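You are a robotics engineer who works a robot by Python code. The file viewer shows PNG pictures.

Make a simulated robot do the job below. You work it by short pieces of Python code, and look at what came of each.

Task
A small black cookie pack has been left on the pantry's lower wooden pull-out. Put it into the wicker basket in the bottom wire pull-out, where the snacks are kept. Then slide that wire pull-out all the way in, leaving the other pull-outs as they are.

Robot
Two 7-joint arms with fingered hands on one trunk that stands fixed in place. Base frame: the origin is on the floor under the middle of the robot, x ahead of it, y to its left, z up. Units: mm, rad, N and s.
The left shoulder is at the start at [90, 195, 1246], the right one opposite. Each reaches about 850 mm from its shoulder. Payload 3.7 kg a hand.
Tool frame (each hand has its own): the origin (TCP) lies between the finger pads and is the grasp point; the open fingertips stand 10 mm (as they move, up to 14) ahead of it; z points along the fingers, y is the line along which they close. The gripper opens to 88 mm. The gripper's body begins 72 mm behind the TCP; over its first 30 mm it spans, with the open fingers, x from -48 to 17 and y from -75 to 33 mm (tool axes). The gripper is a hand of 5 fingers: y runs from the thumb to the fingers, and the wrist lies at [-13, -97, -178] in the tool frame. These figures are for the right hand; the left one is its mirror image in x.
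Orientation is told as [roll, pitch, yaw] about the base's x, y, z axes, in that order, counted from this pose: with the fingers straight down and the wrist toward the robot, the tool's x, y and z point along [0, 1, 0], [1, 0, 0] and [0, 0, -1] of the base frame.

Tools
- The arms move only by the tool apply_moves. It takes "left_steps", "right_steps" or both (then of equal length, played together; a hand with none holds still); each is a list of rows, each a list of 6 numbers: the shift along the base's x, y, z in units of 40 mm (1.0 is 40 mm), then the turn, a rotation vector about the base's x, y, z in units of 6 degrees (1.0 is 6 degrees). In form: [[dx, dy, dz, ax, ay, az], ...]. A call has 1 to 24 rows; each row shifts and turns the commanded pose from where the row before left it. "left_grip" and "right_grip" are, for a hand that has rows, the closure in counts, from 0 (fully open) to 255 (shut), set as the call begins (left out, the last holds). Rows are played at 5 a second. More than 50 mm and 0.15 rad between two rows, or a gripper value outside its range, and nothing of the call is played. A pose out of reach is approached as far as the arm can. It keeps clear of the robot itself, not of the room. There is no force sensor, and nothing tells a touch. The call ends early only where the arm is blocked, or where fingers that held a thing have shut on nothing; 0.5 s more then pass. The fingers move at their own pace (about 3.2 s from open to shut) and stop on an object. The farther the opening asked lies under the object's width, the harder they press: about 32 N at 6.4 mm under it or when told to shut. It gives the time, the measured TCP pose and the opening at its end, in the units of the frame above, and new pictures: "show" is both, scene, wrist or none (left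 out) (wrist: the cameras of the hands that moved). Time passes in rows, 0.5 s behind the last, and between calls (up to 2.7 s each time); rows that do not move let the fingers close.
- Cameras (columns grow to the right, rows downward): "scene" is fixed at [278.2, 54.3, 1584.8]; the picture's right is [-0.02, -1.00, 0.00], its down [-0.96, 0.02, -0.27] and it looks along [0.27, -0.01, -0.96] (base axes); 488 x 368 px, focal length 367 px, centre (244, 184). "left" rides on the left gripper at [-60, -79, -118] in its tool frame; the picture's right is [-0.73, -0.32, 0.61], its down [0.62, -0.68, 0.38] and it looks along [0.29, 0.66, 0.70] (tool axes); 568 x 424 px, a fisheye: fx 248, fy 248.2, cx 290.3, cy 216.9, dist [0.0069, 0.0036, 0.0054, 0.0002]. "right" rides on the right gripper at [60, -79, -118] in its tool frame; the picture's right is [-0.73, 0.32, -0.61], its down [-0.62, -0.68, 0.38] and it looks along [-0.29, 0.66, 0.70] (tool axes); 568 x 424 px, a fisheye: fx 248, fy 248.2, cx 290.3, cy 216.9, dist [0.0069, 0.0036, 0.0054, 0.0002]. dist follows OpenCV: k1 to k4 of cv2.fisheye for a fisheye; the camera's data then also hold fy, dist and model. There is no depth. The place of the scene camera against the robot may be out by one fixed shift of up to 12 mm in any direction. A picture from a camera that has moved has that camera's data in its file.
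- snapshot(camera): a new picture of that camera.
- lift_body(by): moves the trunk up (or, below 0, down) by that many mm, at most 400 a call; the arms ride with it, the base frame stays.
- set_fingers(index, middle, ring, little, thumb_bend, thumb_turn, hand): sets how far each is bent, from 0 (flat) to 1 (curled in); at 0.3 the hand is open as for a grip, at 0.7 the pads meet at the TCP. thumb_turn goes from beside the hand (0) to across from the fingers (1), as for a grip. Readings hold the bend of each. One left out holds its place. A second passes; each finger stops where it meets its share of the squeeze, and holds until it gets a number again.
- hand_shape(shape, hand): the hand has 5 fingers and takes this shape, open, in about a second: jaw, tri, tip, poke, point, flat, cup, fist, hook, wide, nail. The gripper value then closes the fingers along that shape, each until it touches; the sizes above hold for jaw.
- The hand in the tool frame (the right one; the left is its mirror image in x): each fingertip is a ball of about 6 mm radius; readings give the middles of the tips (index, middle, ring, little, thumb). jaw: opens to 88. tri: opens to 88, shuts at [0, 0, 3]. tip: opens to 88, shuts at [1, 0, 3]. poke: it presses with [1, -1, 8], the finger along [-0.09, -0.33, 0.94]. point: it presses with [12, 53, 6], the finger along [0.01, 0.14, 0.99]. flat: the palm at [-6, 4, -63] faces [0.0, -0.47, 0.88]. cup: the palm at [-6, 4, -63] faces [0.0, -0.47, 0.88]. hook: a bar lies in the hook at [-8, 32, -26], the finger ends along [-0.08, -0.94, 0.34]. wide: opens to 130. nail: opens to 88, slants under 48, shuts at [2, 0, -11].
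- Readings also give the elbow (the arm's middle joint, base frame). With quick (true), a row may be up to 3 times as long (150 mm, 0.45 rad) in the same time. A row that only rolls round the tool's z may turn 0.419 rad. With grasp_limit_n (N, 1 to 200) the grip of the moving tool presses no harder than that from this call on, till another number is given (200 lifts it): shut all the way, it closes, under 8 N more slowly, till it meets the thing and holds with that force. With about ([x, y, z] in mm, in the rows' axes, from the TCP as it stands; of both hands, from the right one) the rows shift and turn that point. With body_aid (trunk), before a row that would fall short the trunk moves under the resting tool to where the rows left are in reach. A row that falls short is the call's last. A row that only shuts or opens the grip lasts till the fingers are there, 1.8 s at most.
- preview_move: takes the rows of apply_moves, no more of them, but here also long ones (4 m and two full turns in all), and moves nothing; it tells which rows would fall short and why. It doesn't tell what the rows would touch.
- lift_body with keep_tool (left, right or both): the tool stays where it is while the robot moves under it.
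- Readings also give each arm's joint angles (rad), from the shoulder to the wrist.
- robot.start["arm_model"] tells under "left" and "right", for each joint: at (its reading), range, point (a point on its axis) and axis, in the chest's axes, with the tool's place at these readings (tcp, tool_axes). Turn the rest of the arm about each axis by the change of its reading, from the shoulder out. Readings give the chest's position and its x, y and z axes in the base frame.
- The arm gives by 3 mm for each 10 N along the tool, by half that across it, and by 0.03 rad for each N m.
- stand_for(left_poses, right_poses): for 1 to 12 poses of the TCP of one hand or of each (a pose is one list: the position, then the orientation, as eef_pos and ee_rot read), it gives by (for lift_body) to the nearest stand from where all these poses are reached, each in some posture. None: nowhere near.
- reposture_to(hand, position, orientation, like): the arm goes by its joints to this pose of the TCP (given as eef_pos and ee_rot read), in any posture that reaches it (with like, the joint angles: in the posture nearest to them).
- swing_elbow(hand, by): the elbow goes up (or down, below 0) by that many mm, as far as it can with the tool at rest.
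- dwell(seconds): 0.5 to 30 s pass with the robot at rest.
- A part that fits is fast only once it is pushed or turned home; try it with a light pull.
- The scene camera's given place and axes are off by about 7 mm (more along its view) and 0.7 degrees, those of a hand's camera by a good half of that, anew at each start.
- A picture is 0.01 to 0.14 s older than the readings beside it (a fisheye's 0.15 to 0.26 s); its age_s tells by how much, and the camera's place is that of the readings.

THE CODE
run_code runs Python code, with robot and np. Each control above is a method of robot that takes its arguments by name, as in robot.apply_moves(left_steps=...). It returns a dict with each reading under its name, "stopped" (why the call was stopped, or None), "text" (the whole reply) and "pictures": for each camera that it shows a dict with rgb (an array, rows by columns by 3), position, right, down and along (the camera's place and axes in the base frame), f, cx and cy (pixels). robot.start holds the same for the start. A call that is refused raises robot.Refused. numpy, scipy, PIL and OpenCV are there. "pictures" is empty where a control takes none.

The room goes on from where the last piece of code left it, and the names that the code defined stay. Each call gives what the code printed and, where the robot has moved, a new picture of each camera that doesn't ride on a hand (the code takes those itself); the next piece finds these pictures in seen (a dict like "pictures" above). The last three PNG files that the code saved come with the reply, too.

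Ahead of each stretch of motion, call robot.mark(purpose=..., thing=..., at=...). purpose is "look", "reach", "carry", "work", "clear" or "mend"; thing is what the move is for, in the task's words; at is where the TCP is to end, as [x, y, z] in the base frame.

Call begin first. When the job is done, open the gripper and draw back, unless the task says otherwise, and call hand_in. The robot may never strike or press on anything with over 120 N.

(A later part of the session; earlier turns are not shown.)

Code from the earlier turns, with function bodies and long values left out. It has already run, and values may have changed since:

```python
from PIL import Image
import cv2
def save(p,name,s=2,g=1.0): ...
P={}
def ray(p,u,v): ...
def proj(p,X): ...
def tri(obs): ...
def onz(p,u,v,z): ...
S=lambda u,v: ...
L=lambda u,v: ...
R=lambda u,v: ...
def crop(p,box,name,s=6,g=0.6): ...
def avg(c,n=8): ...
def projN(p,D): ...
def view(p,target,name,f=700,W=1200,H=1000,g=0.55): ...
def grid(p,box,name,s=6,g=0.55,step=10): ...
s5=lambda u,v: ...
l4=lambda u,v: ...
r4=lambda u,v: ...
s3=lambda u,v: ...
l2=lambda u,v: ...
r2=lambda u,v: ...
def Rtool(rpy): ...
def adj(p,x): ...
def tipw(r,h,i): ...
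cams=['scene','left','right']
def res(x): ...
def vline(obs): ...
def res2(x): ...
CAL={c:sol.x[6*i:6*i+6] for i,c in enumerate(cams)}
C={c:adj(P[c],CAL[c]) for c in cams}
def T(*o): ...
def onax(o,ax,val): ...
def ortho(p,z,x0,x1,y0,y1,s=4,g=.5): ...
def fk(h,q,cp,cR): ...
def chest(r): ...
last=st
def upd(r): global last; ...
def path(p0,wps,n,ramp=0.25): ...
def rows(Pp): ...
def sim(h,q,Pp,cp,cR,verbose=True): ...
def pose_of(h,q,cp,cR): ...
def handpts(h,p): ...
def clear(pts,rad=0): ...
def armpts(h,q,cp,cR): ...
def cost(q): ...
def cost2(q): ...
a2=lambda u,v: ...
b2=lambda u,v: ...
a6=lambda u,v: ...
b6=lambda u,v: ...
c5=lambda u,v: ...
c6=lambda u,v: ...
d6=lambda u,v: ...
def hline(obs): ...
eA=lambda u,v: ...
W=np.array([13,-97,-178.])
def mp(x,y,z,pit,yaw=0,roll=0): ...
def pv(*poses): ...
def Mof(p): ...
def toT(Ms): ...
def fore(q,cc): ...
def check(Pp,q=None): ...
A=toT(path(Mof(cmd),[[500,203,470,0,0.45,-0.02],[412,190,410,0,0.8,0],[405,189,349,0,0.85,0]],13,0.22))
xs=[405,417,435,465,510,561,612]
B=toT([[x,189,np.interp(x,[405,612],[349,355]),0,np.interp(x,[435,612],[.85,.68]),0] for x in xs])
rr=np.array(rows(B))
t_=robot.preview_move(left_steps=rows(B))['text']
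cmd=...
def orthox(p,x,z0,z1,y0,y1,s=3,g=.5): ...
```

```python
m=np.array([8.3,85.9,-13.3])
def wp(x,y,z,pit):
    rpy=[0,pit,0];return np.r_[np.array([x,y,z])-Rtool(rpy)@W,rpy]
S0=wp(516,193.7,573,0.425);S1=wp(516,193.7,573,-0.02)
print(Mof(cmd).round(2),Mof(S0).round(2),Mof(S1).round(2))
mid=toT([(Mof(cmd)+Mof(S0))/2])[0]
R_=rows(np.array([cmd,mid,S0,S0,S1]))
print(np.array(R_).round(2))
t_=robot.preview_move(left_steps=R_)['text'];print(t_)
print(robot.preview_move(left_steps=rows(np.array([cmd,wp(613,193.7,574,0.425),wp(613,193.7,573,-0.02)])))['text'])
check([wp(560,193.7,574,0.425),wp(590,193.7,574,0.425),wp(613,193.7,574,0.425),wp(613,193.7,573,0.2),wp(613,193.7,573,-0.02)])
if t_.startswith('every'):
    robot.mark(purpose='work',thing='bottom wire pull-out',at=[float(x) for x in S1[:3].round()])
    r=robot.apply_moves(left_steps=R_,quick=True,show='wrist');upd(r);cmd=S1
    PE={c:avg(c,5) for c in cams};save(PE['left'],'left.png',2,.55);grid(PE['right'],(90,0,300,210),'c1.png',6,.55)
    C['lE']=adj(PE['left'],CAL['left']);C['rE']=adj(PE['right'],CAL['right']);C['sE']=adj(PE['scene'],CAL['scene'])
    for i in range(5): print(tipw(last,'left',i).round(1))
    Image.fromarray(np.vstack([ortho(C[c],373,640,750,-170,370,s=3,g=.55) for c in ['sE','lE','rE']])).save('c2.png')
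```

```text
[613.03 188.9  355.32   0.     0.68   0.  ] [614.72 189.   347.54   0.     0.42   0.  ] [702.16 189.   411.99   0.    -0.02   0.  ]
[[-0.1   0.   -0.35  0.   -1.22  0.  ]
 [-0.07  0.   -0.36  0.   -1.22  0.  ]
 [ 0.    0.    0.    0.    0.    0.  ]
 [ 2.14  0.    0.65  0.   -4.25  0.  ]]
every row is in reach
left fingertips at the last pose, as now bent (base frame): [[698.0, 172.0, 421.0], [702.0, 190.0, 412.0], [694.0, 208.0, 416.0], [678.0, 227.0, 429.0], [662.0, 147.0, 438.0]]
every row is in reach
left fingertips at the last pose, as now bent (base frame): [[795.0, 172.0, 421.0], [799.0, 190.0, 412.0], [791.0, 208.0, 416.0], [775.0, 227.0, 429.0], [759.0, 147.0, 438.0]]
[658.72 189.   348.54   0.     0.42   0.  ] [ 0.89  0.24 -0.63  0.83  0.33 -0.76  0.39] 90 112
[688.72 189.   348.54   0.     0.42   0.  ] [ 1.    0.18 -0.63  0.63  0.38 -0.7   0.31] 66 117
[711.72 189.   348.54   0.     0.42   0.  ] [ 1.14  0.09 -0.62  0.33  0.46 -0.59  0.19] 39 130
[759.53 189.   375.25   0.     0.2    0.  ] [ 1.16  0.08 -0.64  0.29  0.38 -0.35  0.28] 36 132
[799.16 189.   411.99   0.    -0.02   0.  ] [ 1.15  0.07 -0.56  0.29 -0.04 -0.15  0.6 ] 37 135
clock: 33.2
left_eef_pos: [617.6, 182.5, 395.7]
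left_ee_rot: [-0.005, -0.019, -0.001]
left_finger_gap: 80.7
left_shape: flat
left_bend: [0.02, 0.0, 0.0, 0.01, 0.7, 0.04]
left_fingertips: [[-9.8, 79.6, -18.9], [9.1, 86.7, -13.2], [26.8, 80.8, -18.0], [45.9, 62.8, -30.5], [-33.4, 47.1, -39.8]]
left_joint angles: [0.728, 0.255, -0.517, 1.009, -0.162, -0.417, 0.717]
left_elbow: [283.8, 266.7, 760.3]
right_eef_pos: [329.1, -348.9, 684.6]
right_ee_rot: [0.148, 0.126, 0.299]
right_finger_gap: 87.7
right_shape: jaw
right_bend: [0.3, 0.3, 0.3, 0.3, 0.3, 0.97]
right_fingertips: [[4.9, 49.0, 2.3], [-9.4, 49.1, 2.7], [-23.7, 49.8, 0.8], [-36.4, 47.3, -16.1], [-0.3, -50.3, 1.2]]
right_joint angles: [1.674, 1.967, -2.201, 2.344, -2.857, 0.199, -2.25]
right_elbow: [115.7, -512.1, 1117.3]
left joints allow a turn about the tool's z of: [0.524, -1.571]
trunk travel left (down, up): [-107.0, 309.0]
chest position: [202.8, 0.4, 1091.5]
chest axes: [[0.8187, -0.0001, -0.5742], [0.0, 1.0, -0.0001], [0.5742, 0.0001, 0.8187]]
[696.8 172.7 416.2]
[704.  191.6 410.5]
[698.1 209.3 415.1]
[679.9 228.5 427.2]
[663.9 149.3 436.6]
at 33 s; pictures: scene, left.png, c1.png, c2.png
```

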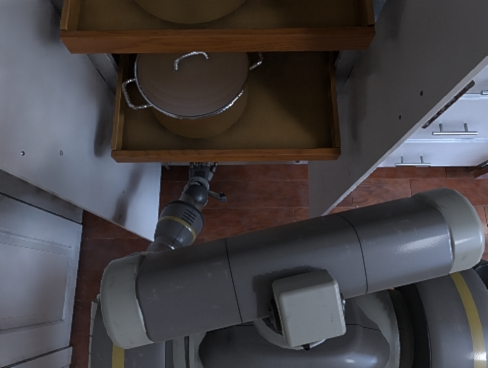

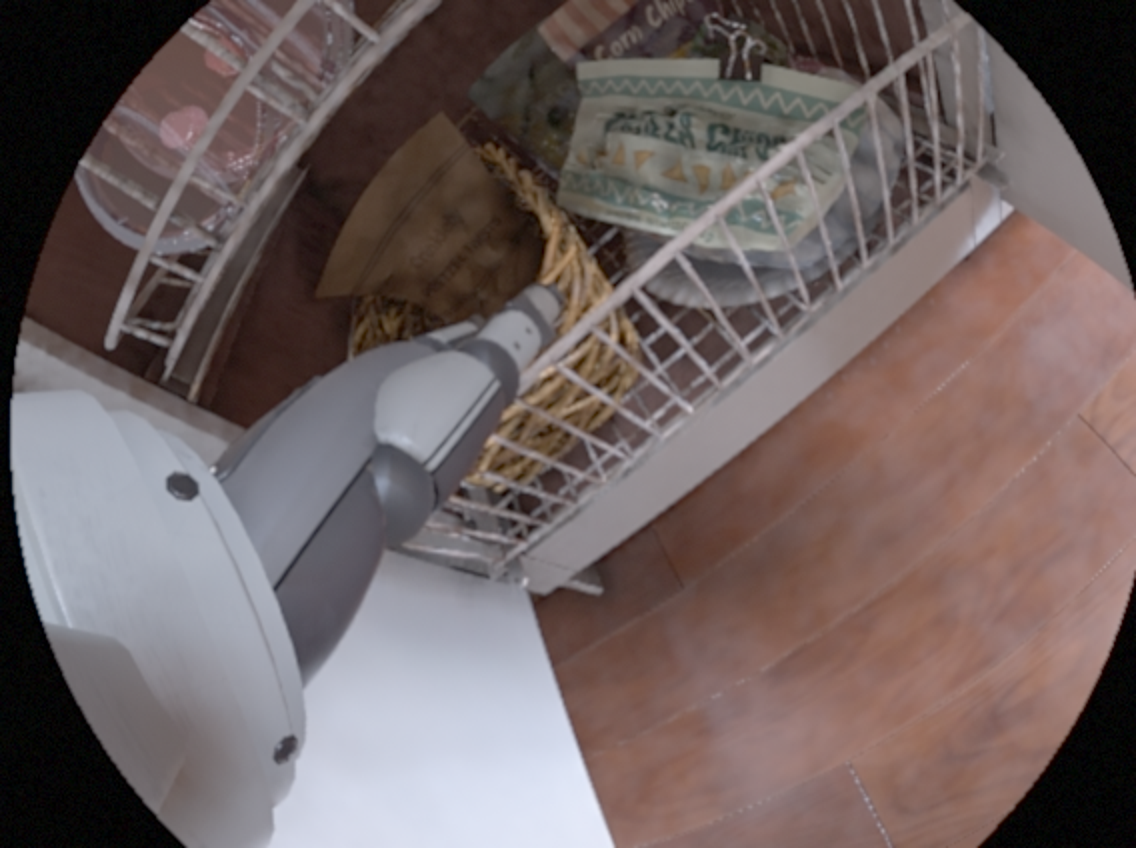

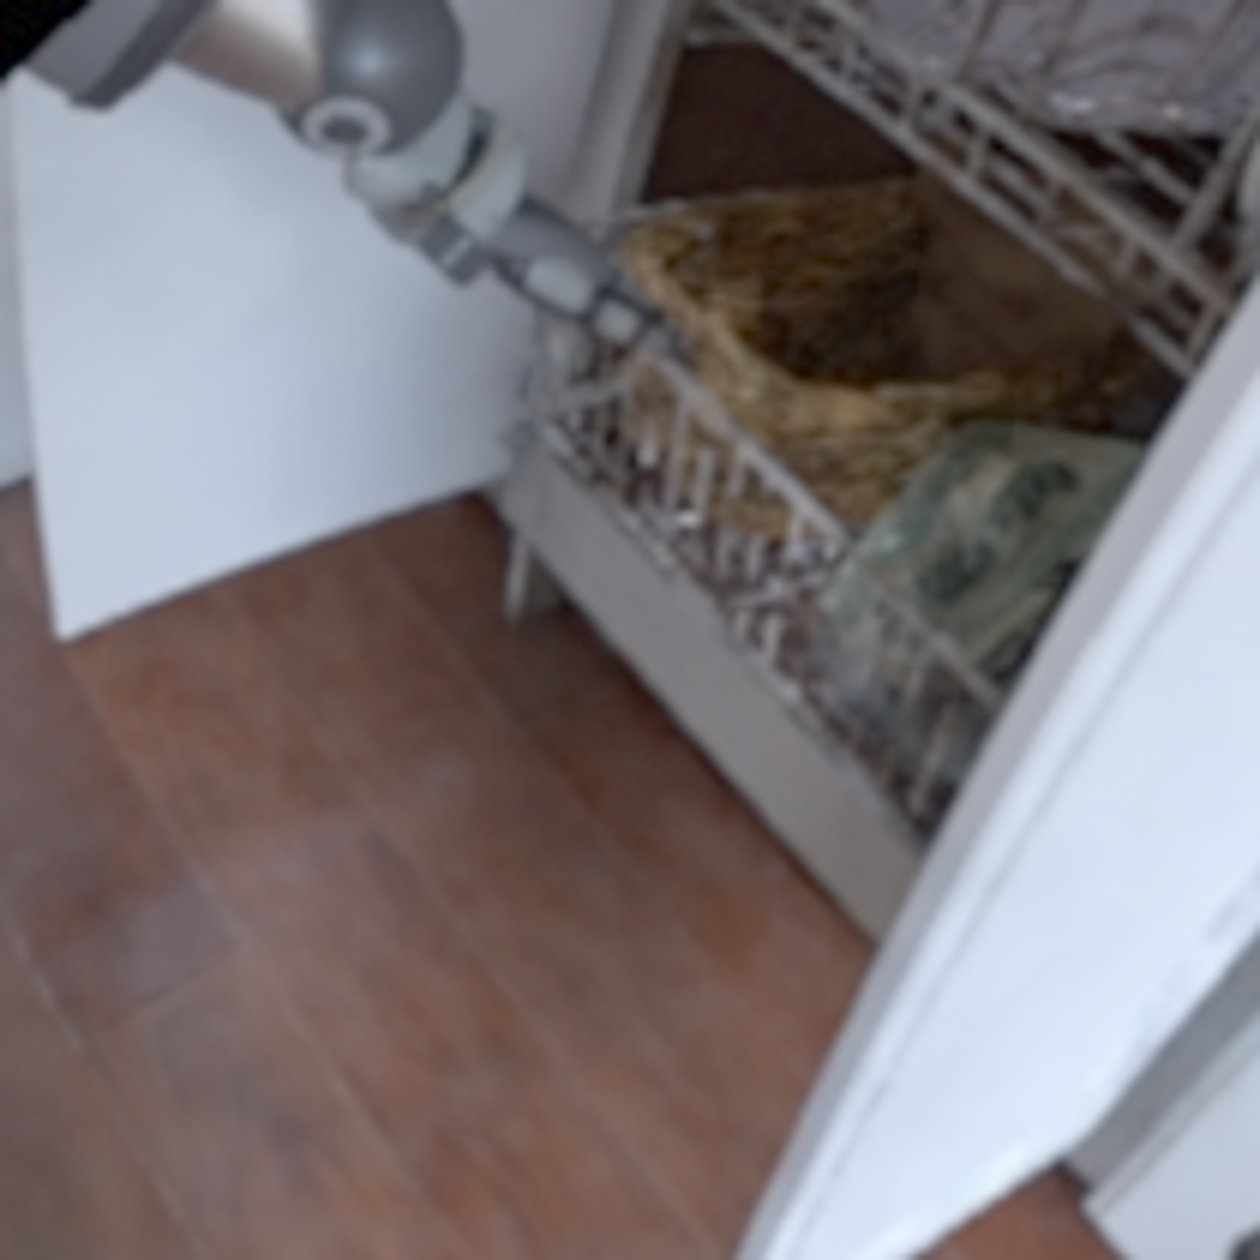

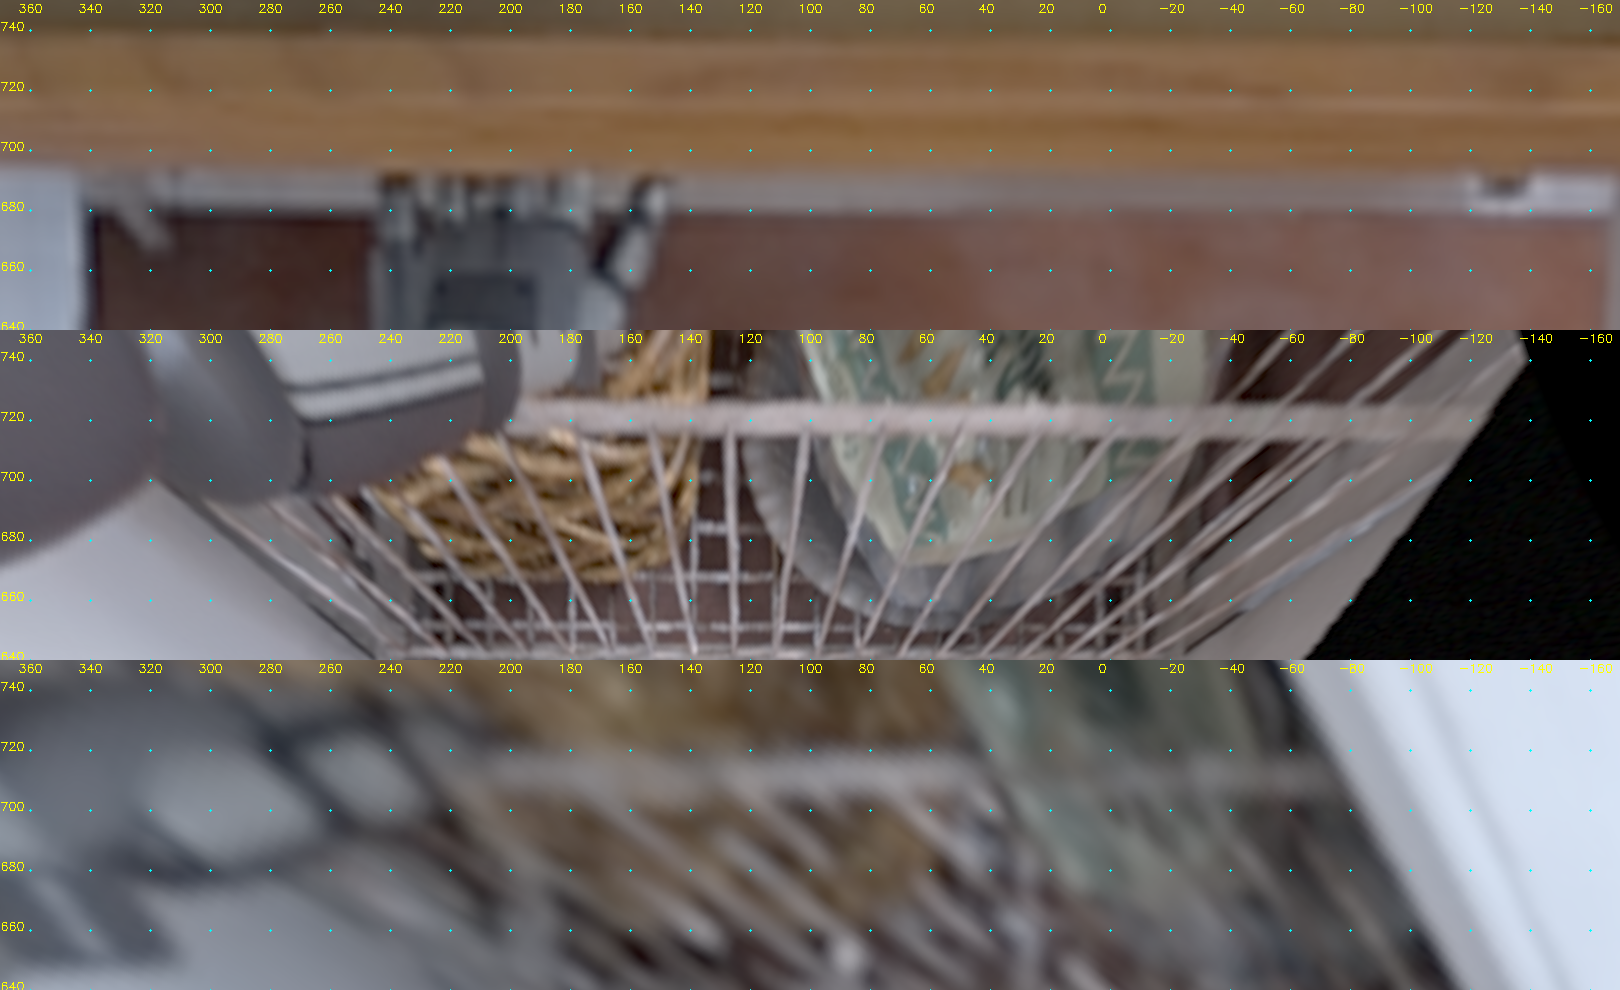

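```python
eE=lambda u,v:('lE',u/2-.5,v/2-.5)
print('upper FL',T(eE(110,346),eA(311,352)))
print('upper rim',hline([eE(113,335),eE(180,183),eE(285,25),('VL6',600,362),('VL6',900,369),c5(765,130),('VLA',300,195),('VLA',850,258)]))
print('rim now',hline([eE(560,352),eE(700,226),eE(900,66),('rE',90+750/6-.5,450/6-.5),('rE',90+970/6-.5,680/6-.5)]))
print('rim right corner',onax(eE(969,20),1,-152))
print('tabs',onax(eE(515,578),1,346),onax(eE(997,178),1,-153))
print('frame L',vline([eE(30,322),eE(240,432),eA(80,240),eA(310,368),('VRA',505,290),('VRA',575,385)]))
view(C['lE'],[760,330,230],'c1.png',1800,1000,800,.45)
view(C['lE'],[760,-140,230],'c2.png',1800,1000,800,.45)
view(C['lE'],[800,330,530],'c3.png',1300,1000,800,.45)
```

```text
upper FL (array([786.6, 345.5, 561.8]), [[-0.1, -0.5], [0.0, 0.4]])
upper rim (array([782., 561.]), array([ 0. ,  0.1, -0.4,  2.9,  1.4, -1.6, -1.8, -0.8]))
rim now (array([681.6, 401.3]), array([ 0.2, -0.3,  0.1, -0.9,  0.9]))
rim right corner [ 740.8 -152.   353.7]
tabs [733.7 346.  229.7] [ 736.1 -153.   223.5]
frame L (array([790.7, 361.4]), array([-2.1, -2.4,  0.6,  1.2,  1.5,  1.4]))
at 33 s; pictures: c1.png, c2.png, c3.png
```

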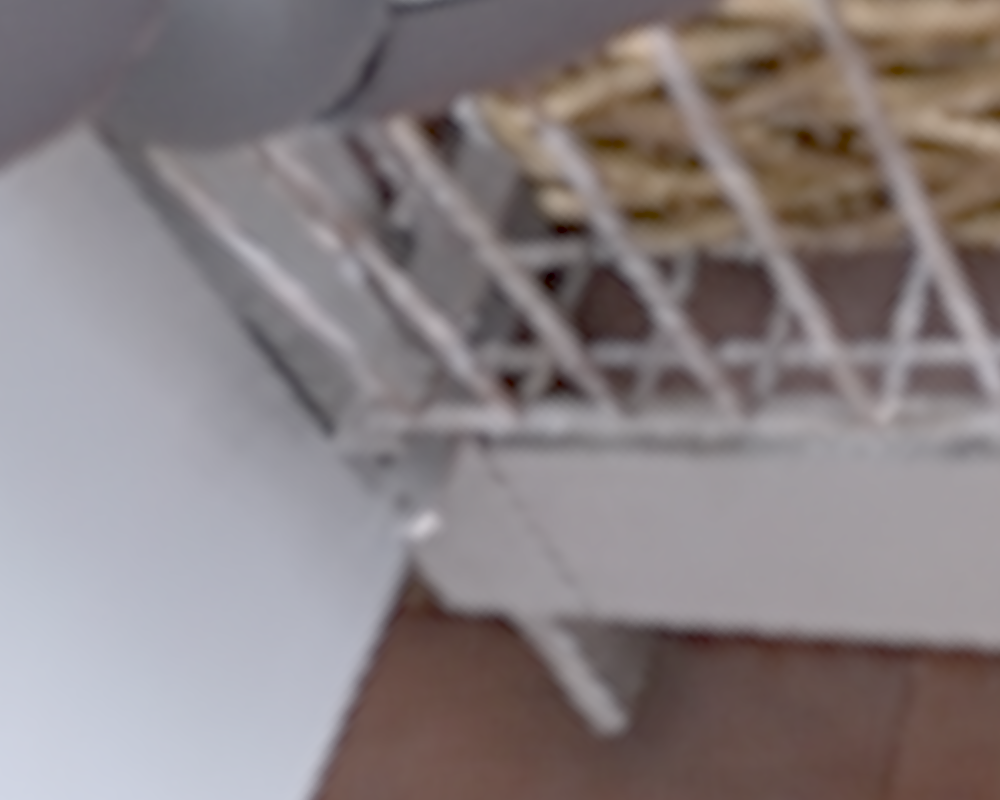

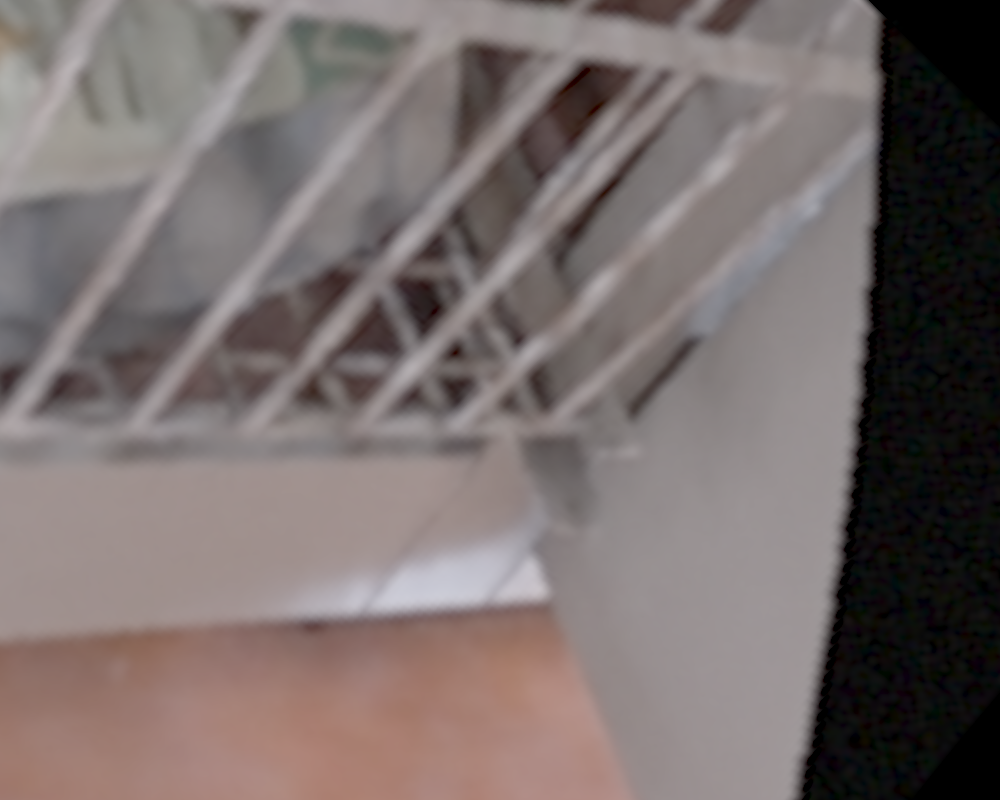

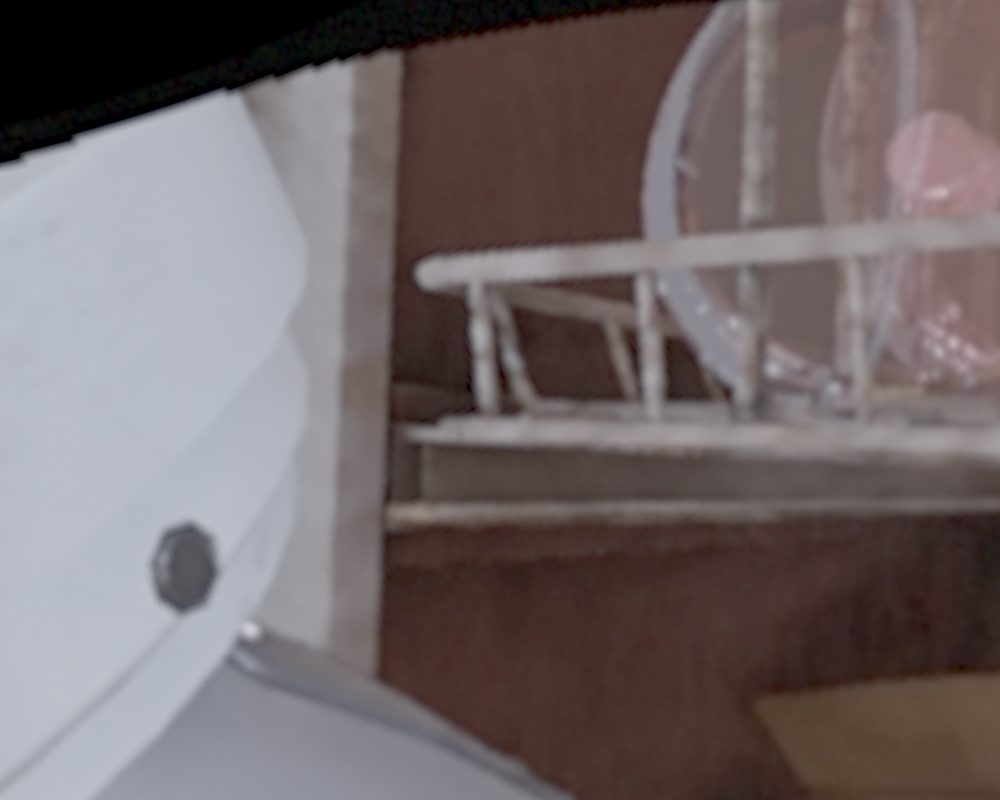

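```python
F0=wp(608,193.7,573,0.425);F1=wp(608,193.7,573,-0.02)
Ms=[[697,189,402,0,0.06,0],[692,189,383,0,0.19,0],[692,189,362,0,0.32,0],[699,189,350,0,0.405,0]]
Pp=np.vstack([cmd,toT(Ms),F0,F0,F1])
check(Pp)
R_=rows(Pp);print(np.array(R_).round(2))
t_=robot.preview_move(left_steps=R_)['text'];print(t_)
if t_.startswith('every'):
    robot.mark(purpose='work',thing='bottom wire pull-out',at=[float(x) for x in F1[:3].round()])
    r=robot.apply_moves(left_steps=R_,quick=True,show='wrist');upd(r);cmd=F1
    first=r['pictures']['left']
    PF={c:avg(c,6) for c in cams};save(PF['left'],'left.png',2,.5);grid(PF['right'],(90,0,300,210),'c1.png',6,.5)
    C['lF']=adj(PF['left'],CAL['left']);C['rF']=adj(PF['right'],CAL['right']);C['lF0']=adj(first,CAL['left'])
    for i in range(5): print(tipw(last,'left',i).round(1))
    Image.fromarray(np.vstack([ortho(C[c],373,740,850,-170,370,s=3,g=.5) for c in ['lF0','lF','rF']])).save('c2.png')
```

```text
[702.16 189.   411.99   0.    -0.02   0.  ] [ 0.72  0.25 -0.51  1.02 -0.18 -0.42  0.72] 126 120
[697.   189.   402.     0.     0.06   0.  ] [ 0.75  0.28 -0.57  1.02 -0.06 -0.5   0.68] 116 113
[692.   189.   383.     0.     0.19   0.  ] [ 0.83  0.29 -0.65  0.95  0.13 -0.59  0.59] 99 106
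[692.   189.   362.     0.     0.32   0.  ] [ 0.94  0.25 -0.71  0.78  0.32 -0.64  0.47] 80 109
[699.  189.  350.    0.    0.4   0. ] [ 1.05  0.18 -0.72  0.56  0.45 -0.65  0.34] 58 111
[706.72 189.   347.54   0.     0.42   0.  ] [ 1.12  0.12 -0.71  0.4   0.51 -0.61  0.25] 44 121
[706.72 189.   347.54   0.     0.42   0.  ] [ 1.12  0.12 -0.71  0.4   0.51 -0.61  0.25] 44 121
[794.16 189.   411.99   0.    -0.02   0.  ] [ 1.11  0.11 -0.65  0.4  -0.05 -0.2   0.71] 46 124
[[-0.15  0.   -0.08  0.    0.76  0.  ]
 [-0.13  0.   -0.19  0.    1.24  0.  ]
 [ 0.03  0.   -0.24  0.    1.24  0.  ]
 [ 0.21  0.   -0.12  0.    0.81  0.  ]
 [ 0.2   0.   -0.02  0.    0.19  0.  ]
 [ 0.    0.    0.    0.    0.    0.  ]
 [ 2.14  0.    0.65  0.   -4.25  0.  ]]
every row is in reach
left fingertips at the last pose, as now bent (base frame): [[787.0, 171.0, 419.0], [794.0, 190.0, 413.0], [787.0, 208.0, 417.0], [770.0, 227.0, 429.0], [755.0, 147.0, 438.0]]
clock: 35.5
left_eef_pos: [707.6, 180.0, 394.1]
left_ee_rot: [0.002, -0.017, 0.006]
left_finger_gap: 0.0
left_shape: flat
left_bend: [0.0, 0.01, 0.01, 0.01, 0.7, 0.0]
left_fingertips: [[-9.2, 81.8, -21.3], [8.9, 86.9, -12.7], [27.2, 79.9, -16.6], [45.9, 62.8, -30.5], [-33.4, 47.1, -39.8]]
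left_joint angles: [1.115, 0.093, -0.583, 0.363, -0.084, -0.182, 0.674]
left_elbow: [402.3, 210.9, 798.0]
right_eef_pos: [329.2, -348.9, 684.5]
right_ee_rot: [0.148, 0.126, 0.299]
right_finger_gap: 87.7
right_shape: jaw
right_bend: [0.3, 0.3, 0.3, 0.3, 0.3, 0.97]
right_fingertips: [[4.9, 49.0, 2.3], [-9.4, 49.1, 2.7], [-23.7, 49.8, 0.8], [-36.4, 47.3, -16.1], [-0.3, -50.3, 1.2]]
right_joint angles: [1.674, 1.967, -2.201, 2.344, -2.859, 0.199, -2.25]
right_elbow: [115.7, -512.1, 1117.3]
left joints allow a turn about the tool's z of: [0.0, 0.0]
trunk travel left (down, up): [-107.0, 309.0]
chest position: [202.9, 0.3, 1091.3]
chest axes: [[0.8184, 0.0, -0.5746], [0.0, 1.0, -0.0001], [0.5746, 0.0001, 0.8184]]
[789.1 171.2 416.8]
[794.2 189.4 408.3]
[787.  207.6 412.1]
[769.6 226.2 425.8]
[754.2 146.8 434.6]
at 36 s; pictures: scene, left.png, c1.png, c2.png
```

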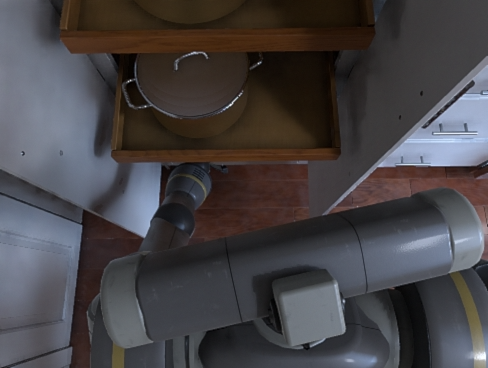

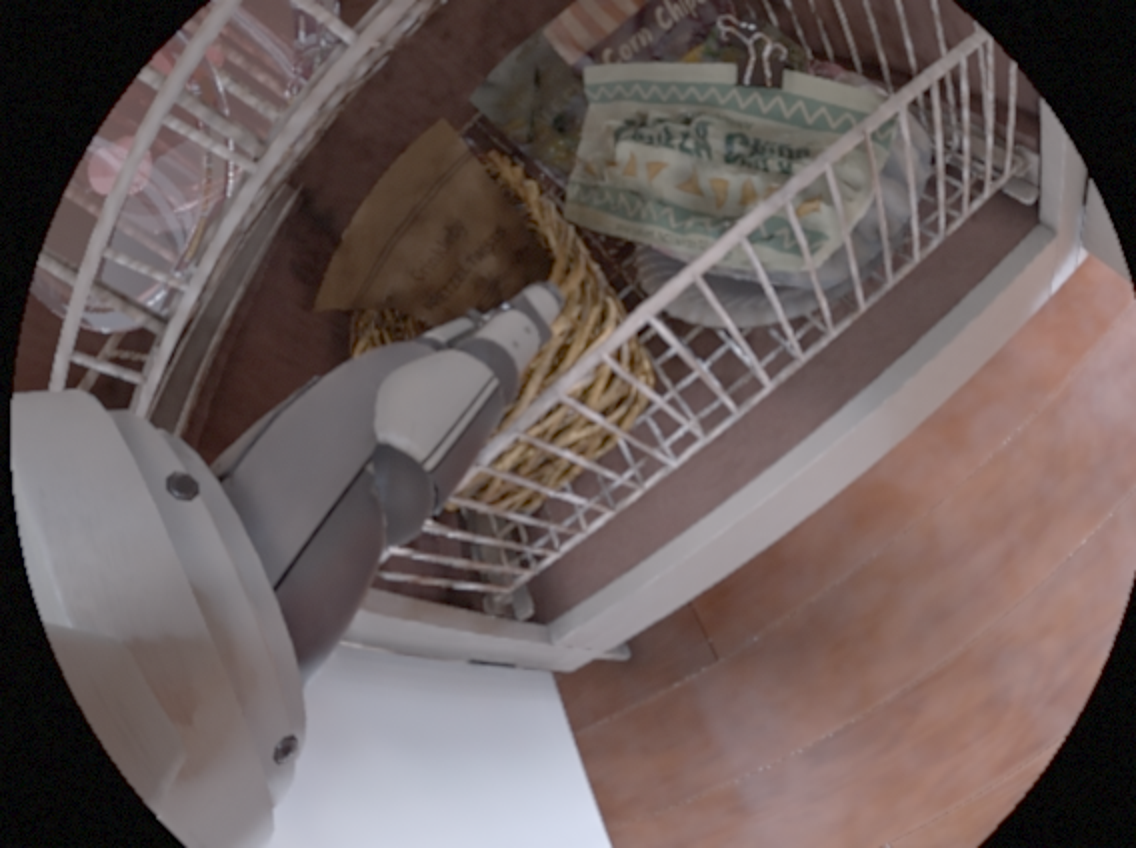

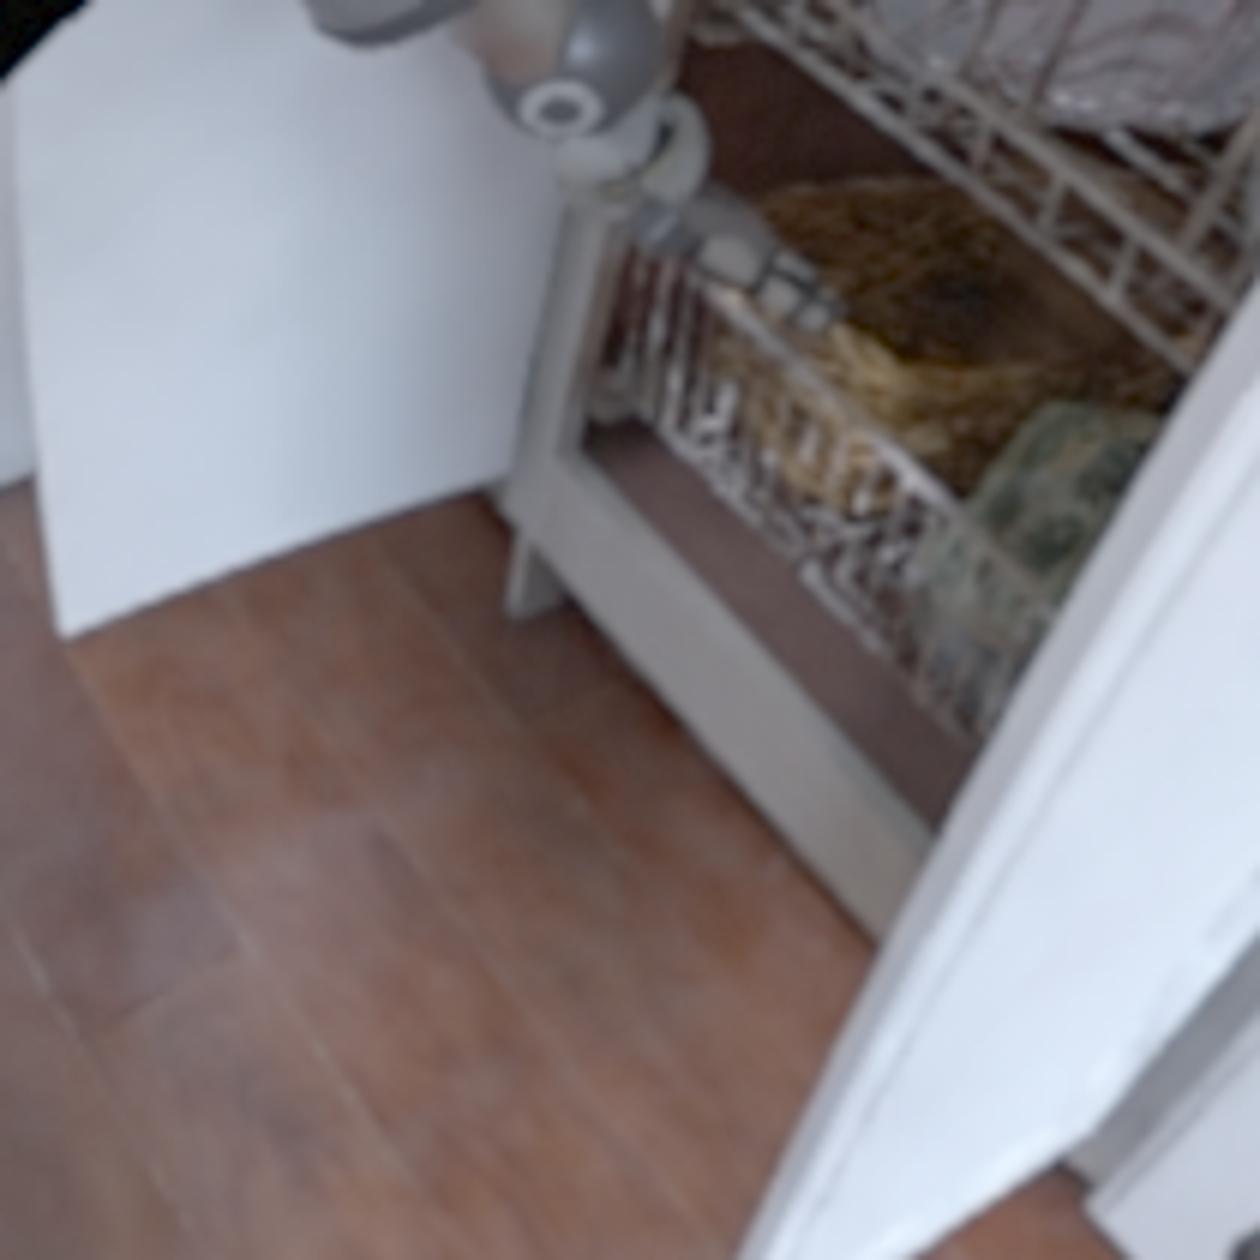

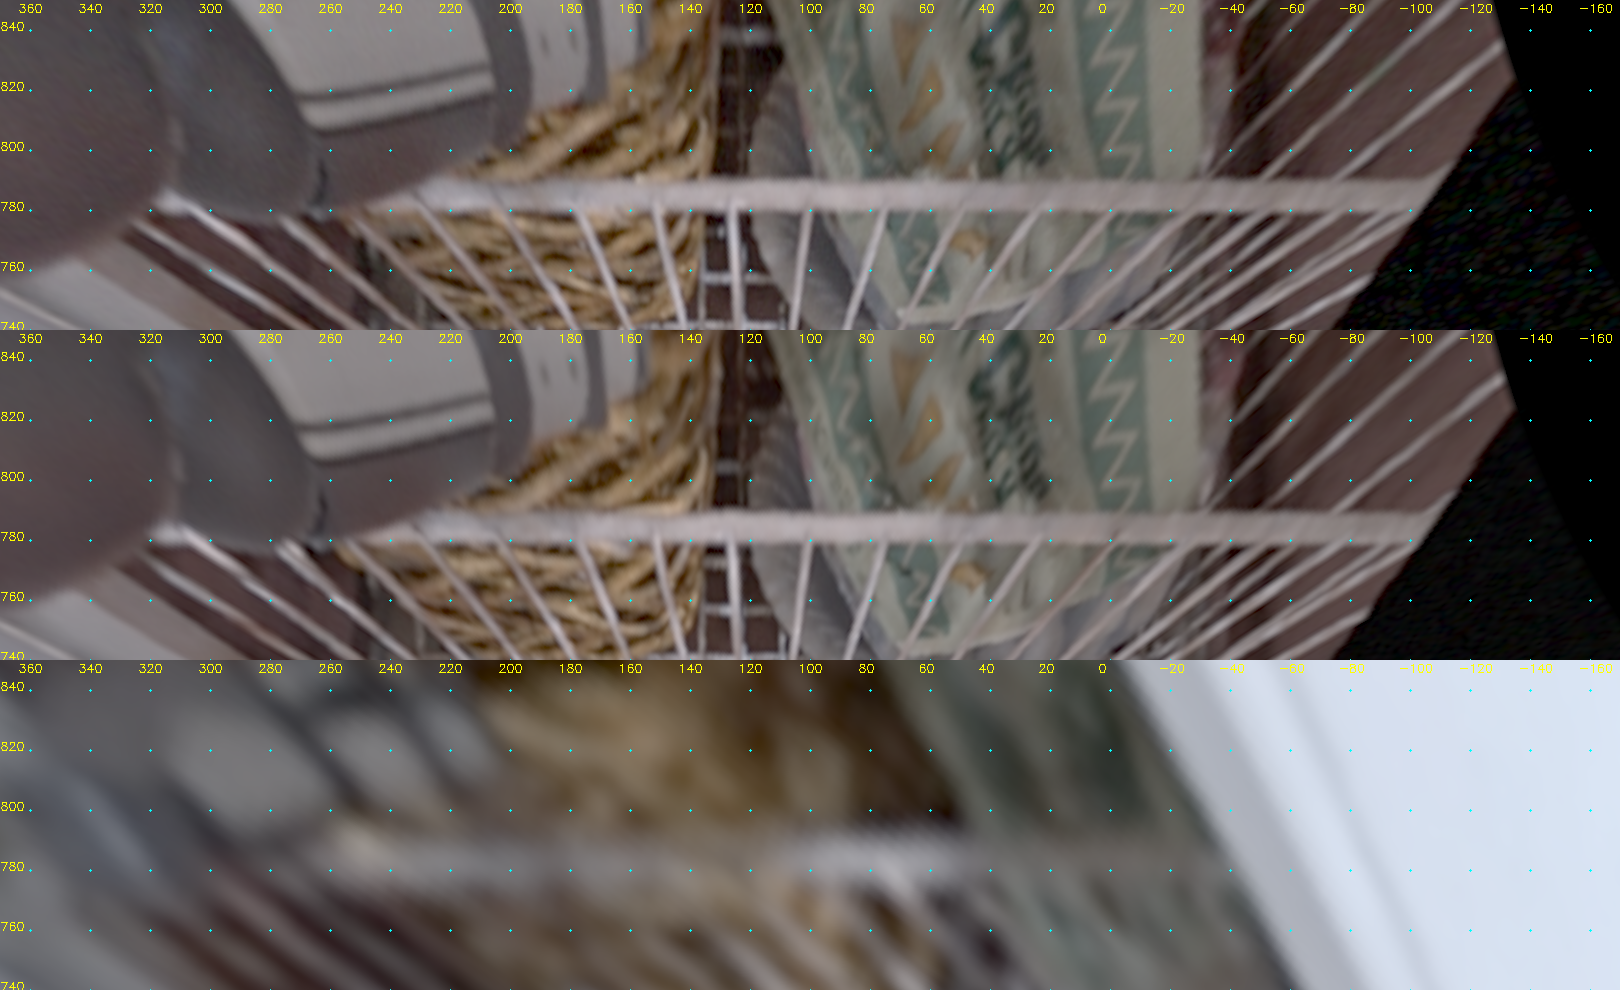

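```python
eF=lambda u,v:('lF',u/2-.5,v/2-.5)
print('upper rim',hline([eF(57,380),eF(105,230),eF(160,115),eF(220,15),eE(113,335),eE(180,183),eE(285,25),('VL6',600,362),c5(765,130),('VLA',300,195),('VLA',850,258)]))
print('tabs',onax(eF(523,605),1,346),onax(eF(1025,193),1,-153))
print('frame inner bottom corner L front',T(eF(553,641),('rF',90+552/6-.5,452/6-.5)))
view(C['lF'],[800,345,220],'c1.png',2200,1000,800,.4)
view(C['lF'],[800,-150,220],'c2.png',2200,1000,800,.4)
a=[(np.clip(p['rgb'][0:170,40:400]/255,0,1)**.6*255) for p in [P['scene'],PF['scene']]]
Image.fromarray(np.vstack(a+[np.clip(128+2*(a[0]-a[1]),0,255)]).astype(np.uint8)).resize((900,1275),Image.BICUBIC).save('c3.png')
```

```text
upper rim (array([785.1, 560.3]), array([ 0. ,  1.4,  1.7,  0.8, -1.3, -1.2, -1.7,  3.3, -0.4, -1.7, -0.8]))
tabs [797.4 346.  225. ] [ 797.5 -153.   221.8]
frame inner bottom corner L front (array([773. , 359.2, 186.6]), [[-0.7, 1.4], [0.6, 0.2]])
at 36 s; pictures: c1.png, c2.png, c3.png
```

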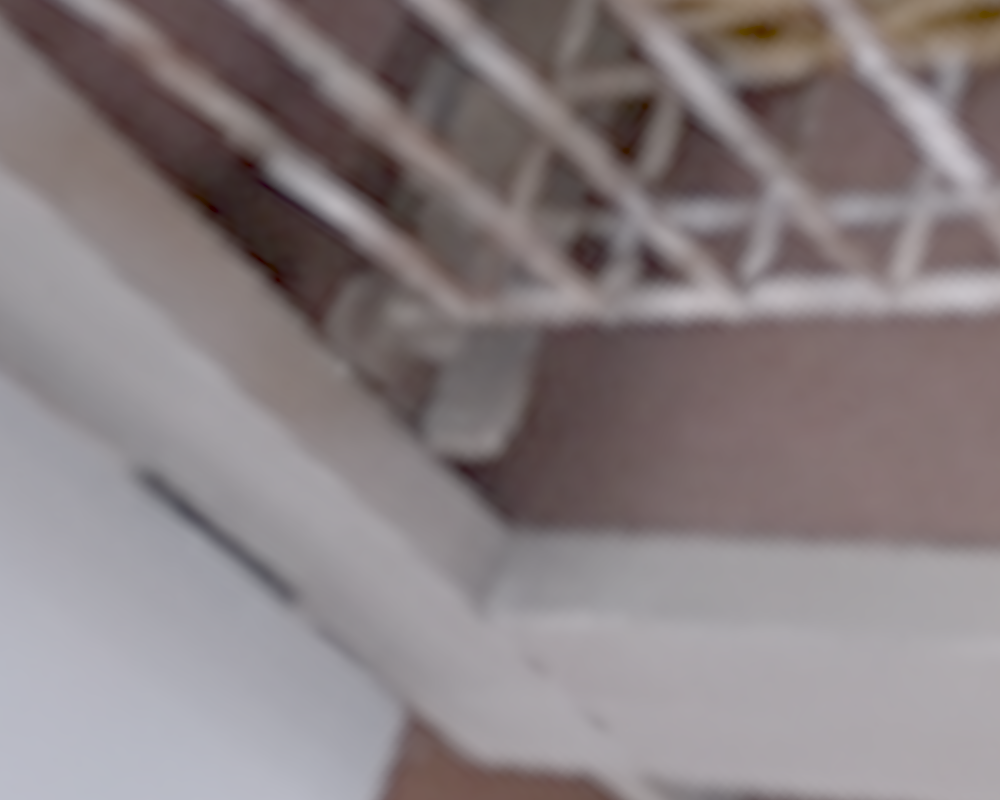

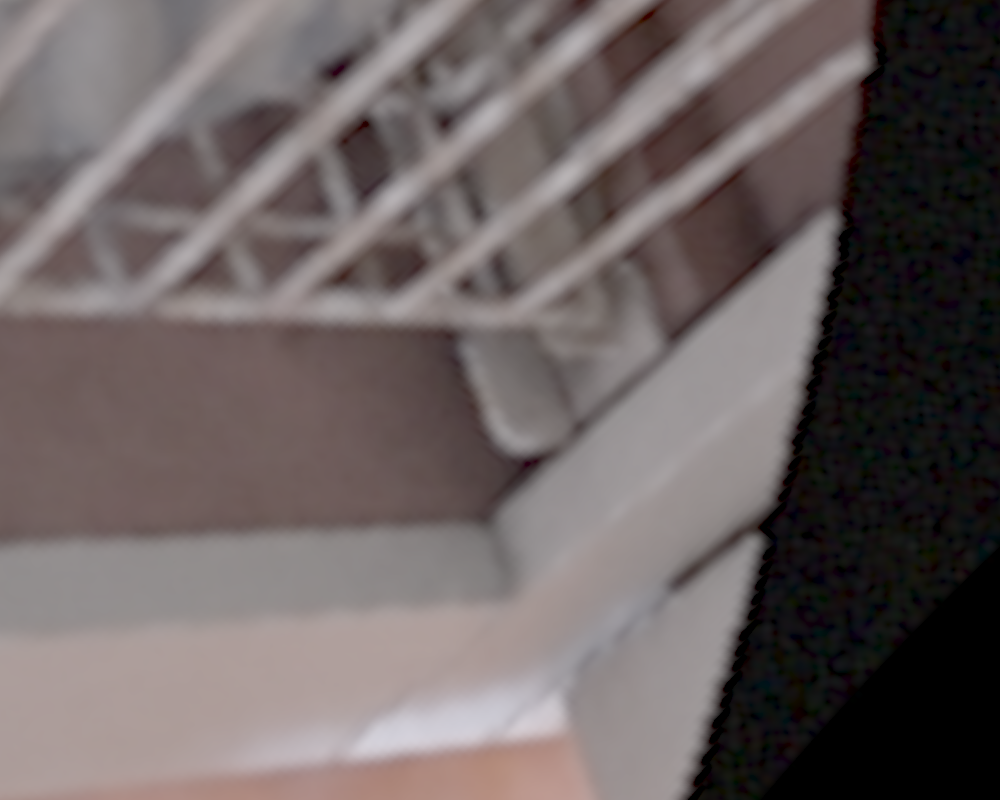

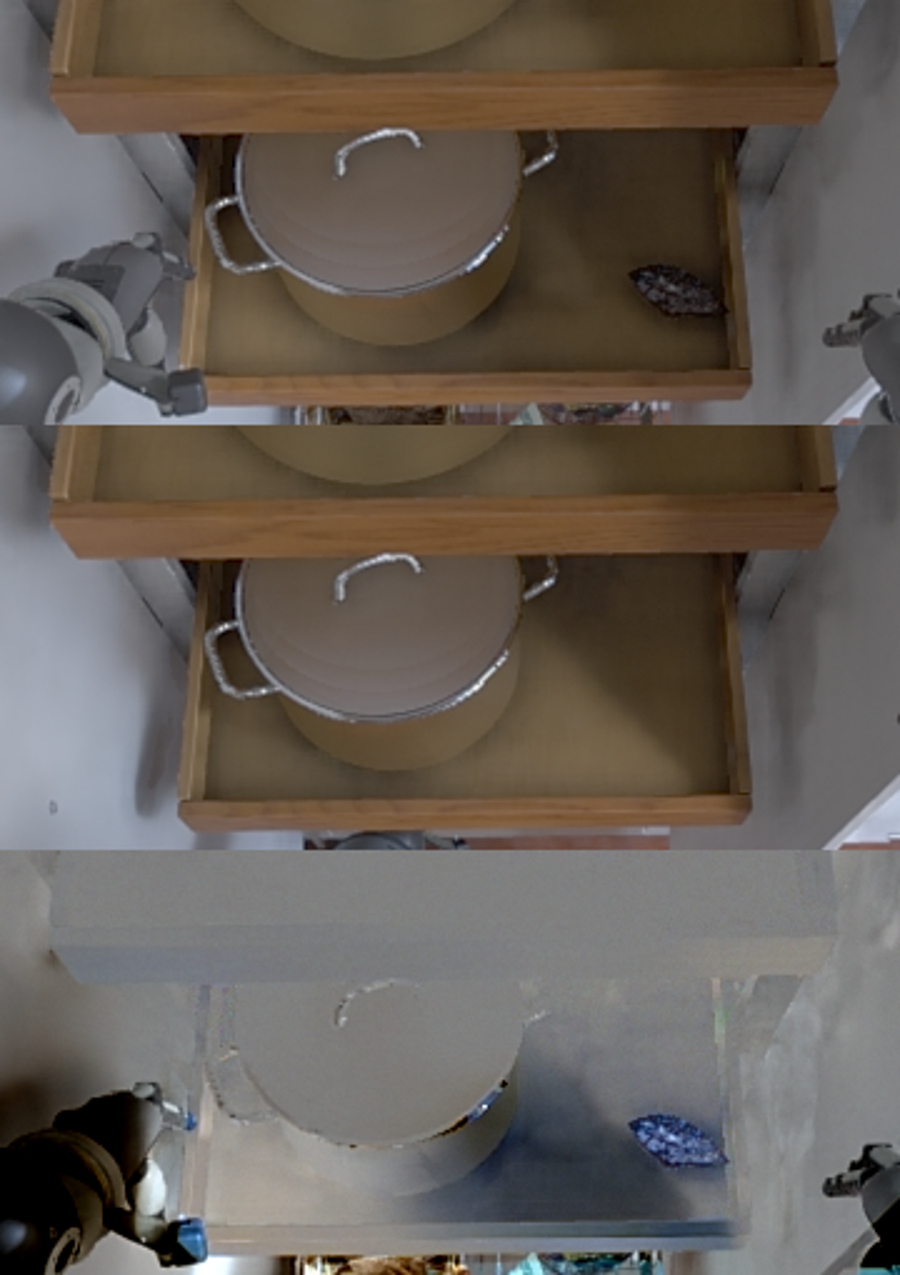

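```python
Pp=path(cmd,[[600,186,425,0,0,0],[490,195,480,0,0,0]],9)
check(Pp)
t_=robot.preview_move(left_steps=rows(Pp))['text'];print(t_)
if t_.startswith('every'):
    robot.mark(purpose='clear',thing='bottom wire pull-out',at=[490,195,480])
    r=robot.apply_moves(left_steps=rows(Pp),left_grip=0,show='wrist');upd(r);cmd=Pp[-1]
    PG={c:avg(c,8) for c in cams}
    C['lG']=adj(PG['left'],CAL['left']);C['rG']=adj(PG['right'],CAL['right'])
    view(C['lG'],[800,120,380],'vl.png',800,1400,1100,.45)
    Image.fromarray(np.vstack([ortho(C[c],373,750,820,-170,370,s=3,g=.5) for c in ['lG','rF','rG']])).save('c2.png')
    save(PG['right'],'right.png',2,.5)
```

```text
[794.16 189.   411.99   0.    -0.02   0.  ] [ 1.11  0.11 -0.6   0.41 -0.05 -0.2   0.65] 47 127
[783.27 189.39 413.54   0.    -0.02   0.  ] [ 1.03  0.15 -0.6   0.57 -0.05 -0.28  0.66] 60 120
[758.47 190.42 418.06   0.    -0.01   0.  ] [ 0.91  0.22 -0.58  0.81 -0.06 -0.39  0.68] 79 114
[727.39 191.93 425.53   0.    -0.     0.  ] [ 0.79  0.28 -0.57  1.02 -0.08 -0.48  0.69] 98 107
[696.82 193.64 434.66   0.    -0.     0.  ] [ 0.68  0.33 -0.55  1.19 -0.1  -0.54  0.71] 118 108
[666.75 195.55 445.44   0.     0.     0.  ] [ 0.58  0.37 -0.53  1.34 -0.13 -0.59  0.74] 128 112
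[637.17 197.75 458.61   0.     0.     0.  ] [ 0.48  0.41 -0.51  1.48 -0.15 -0.63  0.76] 132 119
[608.09 200.23 473.92   0.     0.     0.  ] [ 0.39  0.45 -0.48  1.61 -0.18 -0.67  0.78] 141 128
[585.59 202.34 487.22   0.     0.     0.  ] [ 0.31  0.47 -0.46  1.71 -0.2  -0.7   0.79] 150 139
[575.9 203.3 493.3   0.    0.    0. ] [ 0.28  0.49 -0.45  1.75 -0.2  -0.71  0.8 ] 155 144
every row is in reach
left fingertips at the last pose, as now bent (base frame): [[570.0, 185.0, 501.0], [575.0, 204.0, 493.0], [569.0, 222.0, 497.0], [552.0, 241.0, 511.0], [537.0, 161.0, 520.0]]
clock: 37.9
left_eef_pos: [489.5, 194.6, 482.0]
left_ee_rot: [0.003, -0.009, 0.006]
left_finger_gap: 0.0
left_shape: flat
left_bend: [0.0, 0.01, 0.02, 0.01, 0.7, 0.0]
left_fingertips: [[-9.2, 81.8, -21.3], [9.2, 85.8, -12.5], [26.3, 78.7, -15.2], [45.9, 62.8, -30.5], [-33.4, 47.1, -39.8]]
left_joint angles: [0.311, 0.545, -0.536, 1.754, -0.25, -0.726, 0.922]
left_elbow: [158.4, 355.2, 793.5]
right_eef_pos: [328.9, -349.0, 684.8]
right_ee_rot: [0.148, 0.126, 0.299]
right_finger_gap: 87.7
right_shape: jaw
right_bend: [0.3, 0.3, 0.3, 0.3, 0.3, 0.97]
right_fingertips: [[4.9, 49.0, 2.3], [-9.4, 49.1, 2.7], [-23.7, 49.8, 0.8], [-36.4, 47.3, -16.1], [-0.3, -50.3, 1.2]]
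right_joint angles: [1.674, 1.967, -2.201, 2.344, -2.859, 0.197, -2.25]
right_elbow: [115.8, -511.4, 1114.3]
left joints allow a turn about the tool's z of: [1.047, -2.443]
trunk travel left (down, up): [-107.0, 309.0]
chest position: [202.3, 0.2, 1091.6]
chest axes: [[0.8191, 0.0, -0.5737], [0.0, 1.0, 0.0], [0.5737, 0.0, 0.8191]]
at 38 s; pictures: scene, vl.png, c2.png, right.png
```

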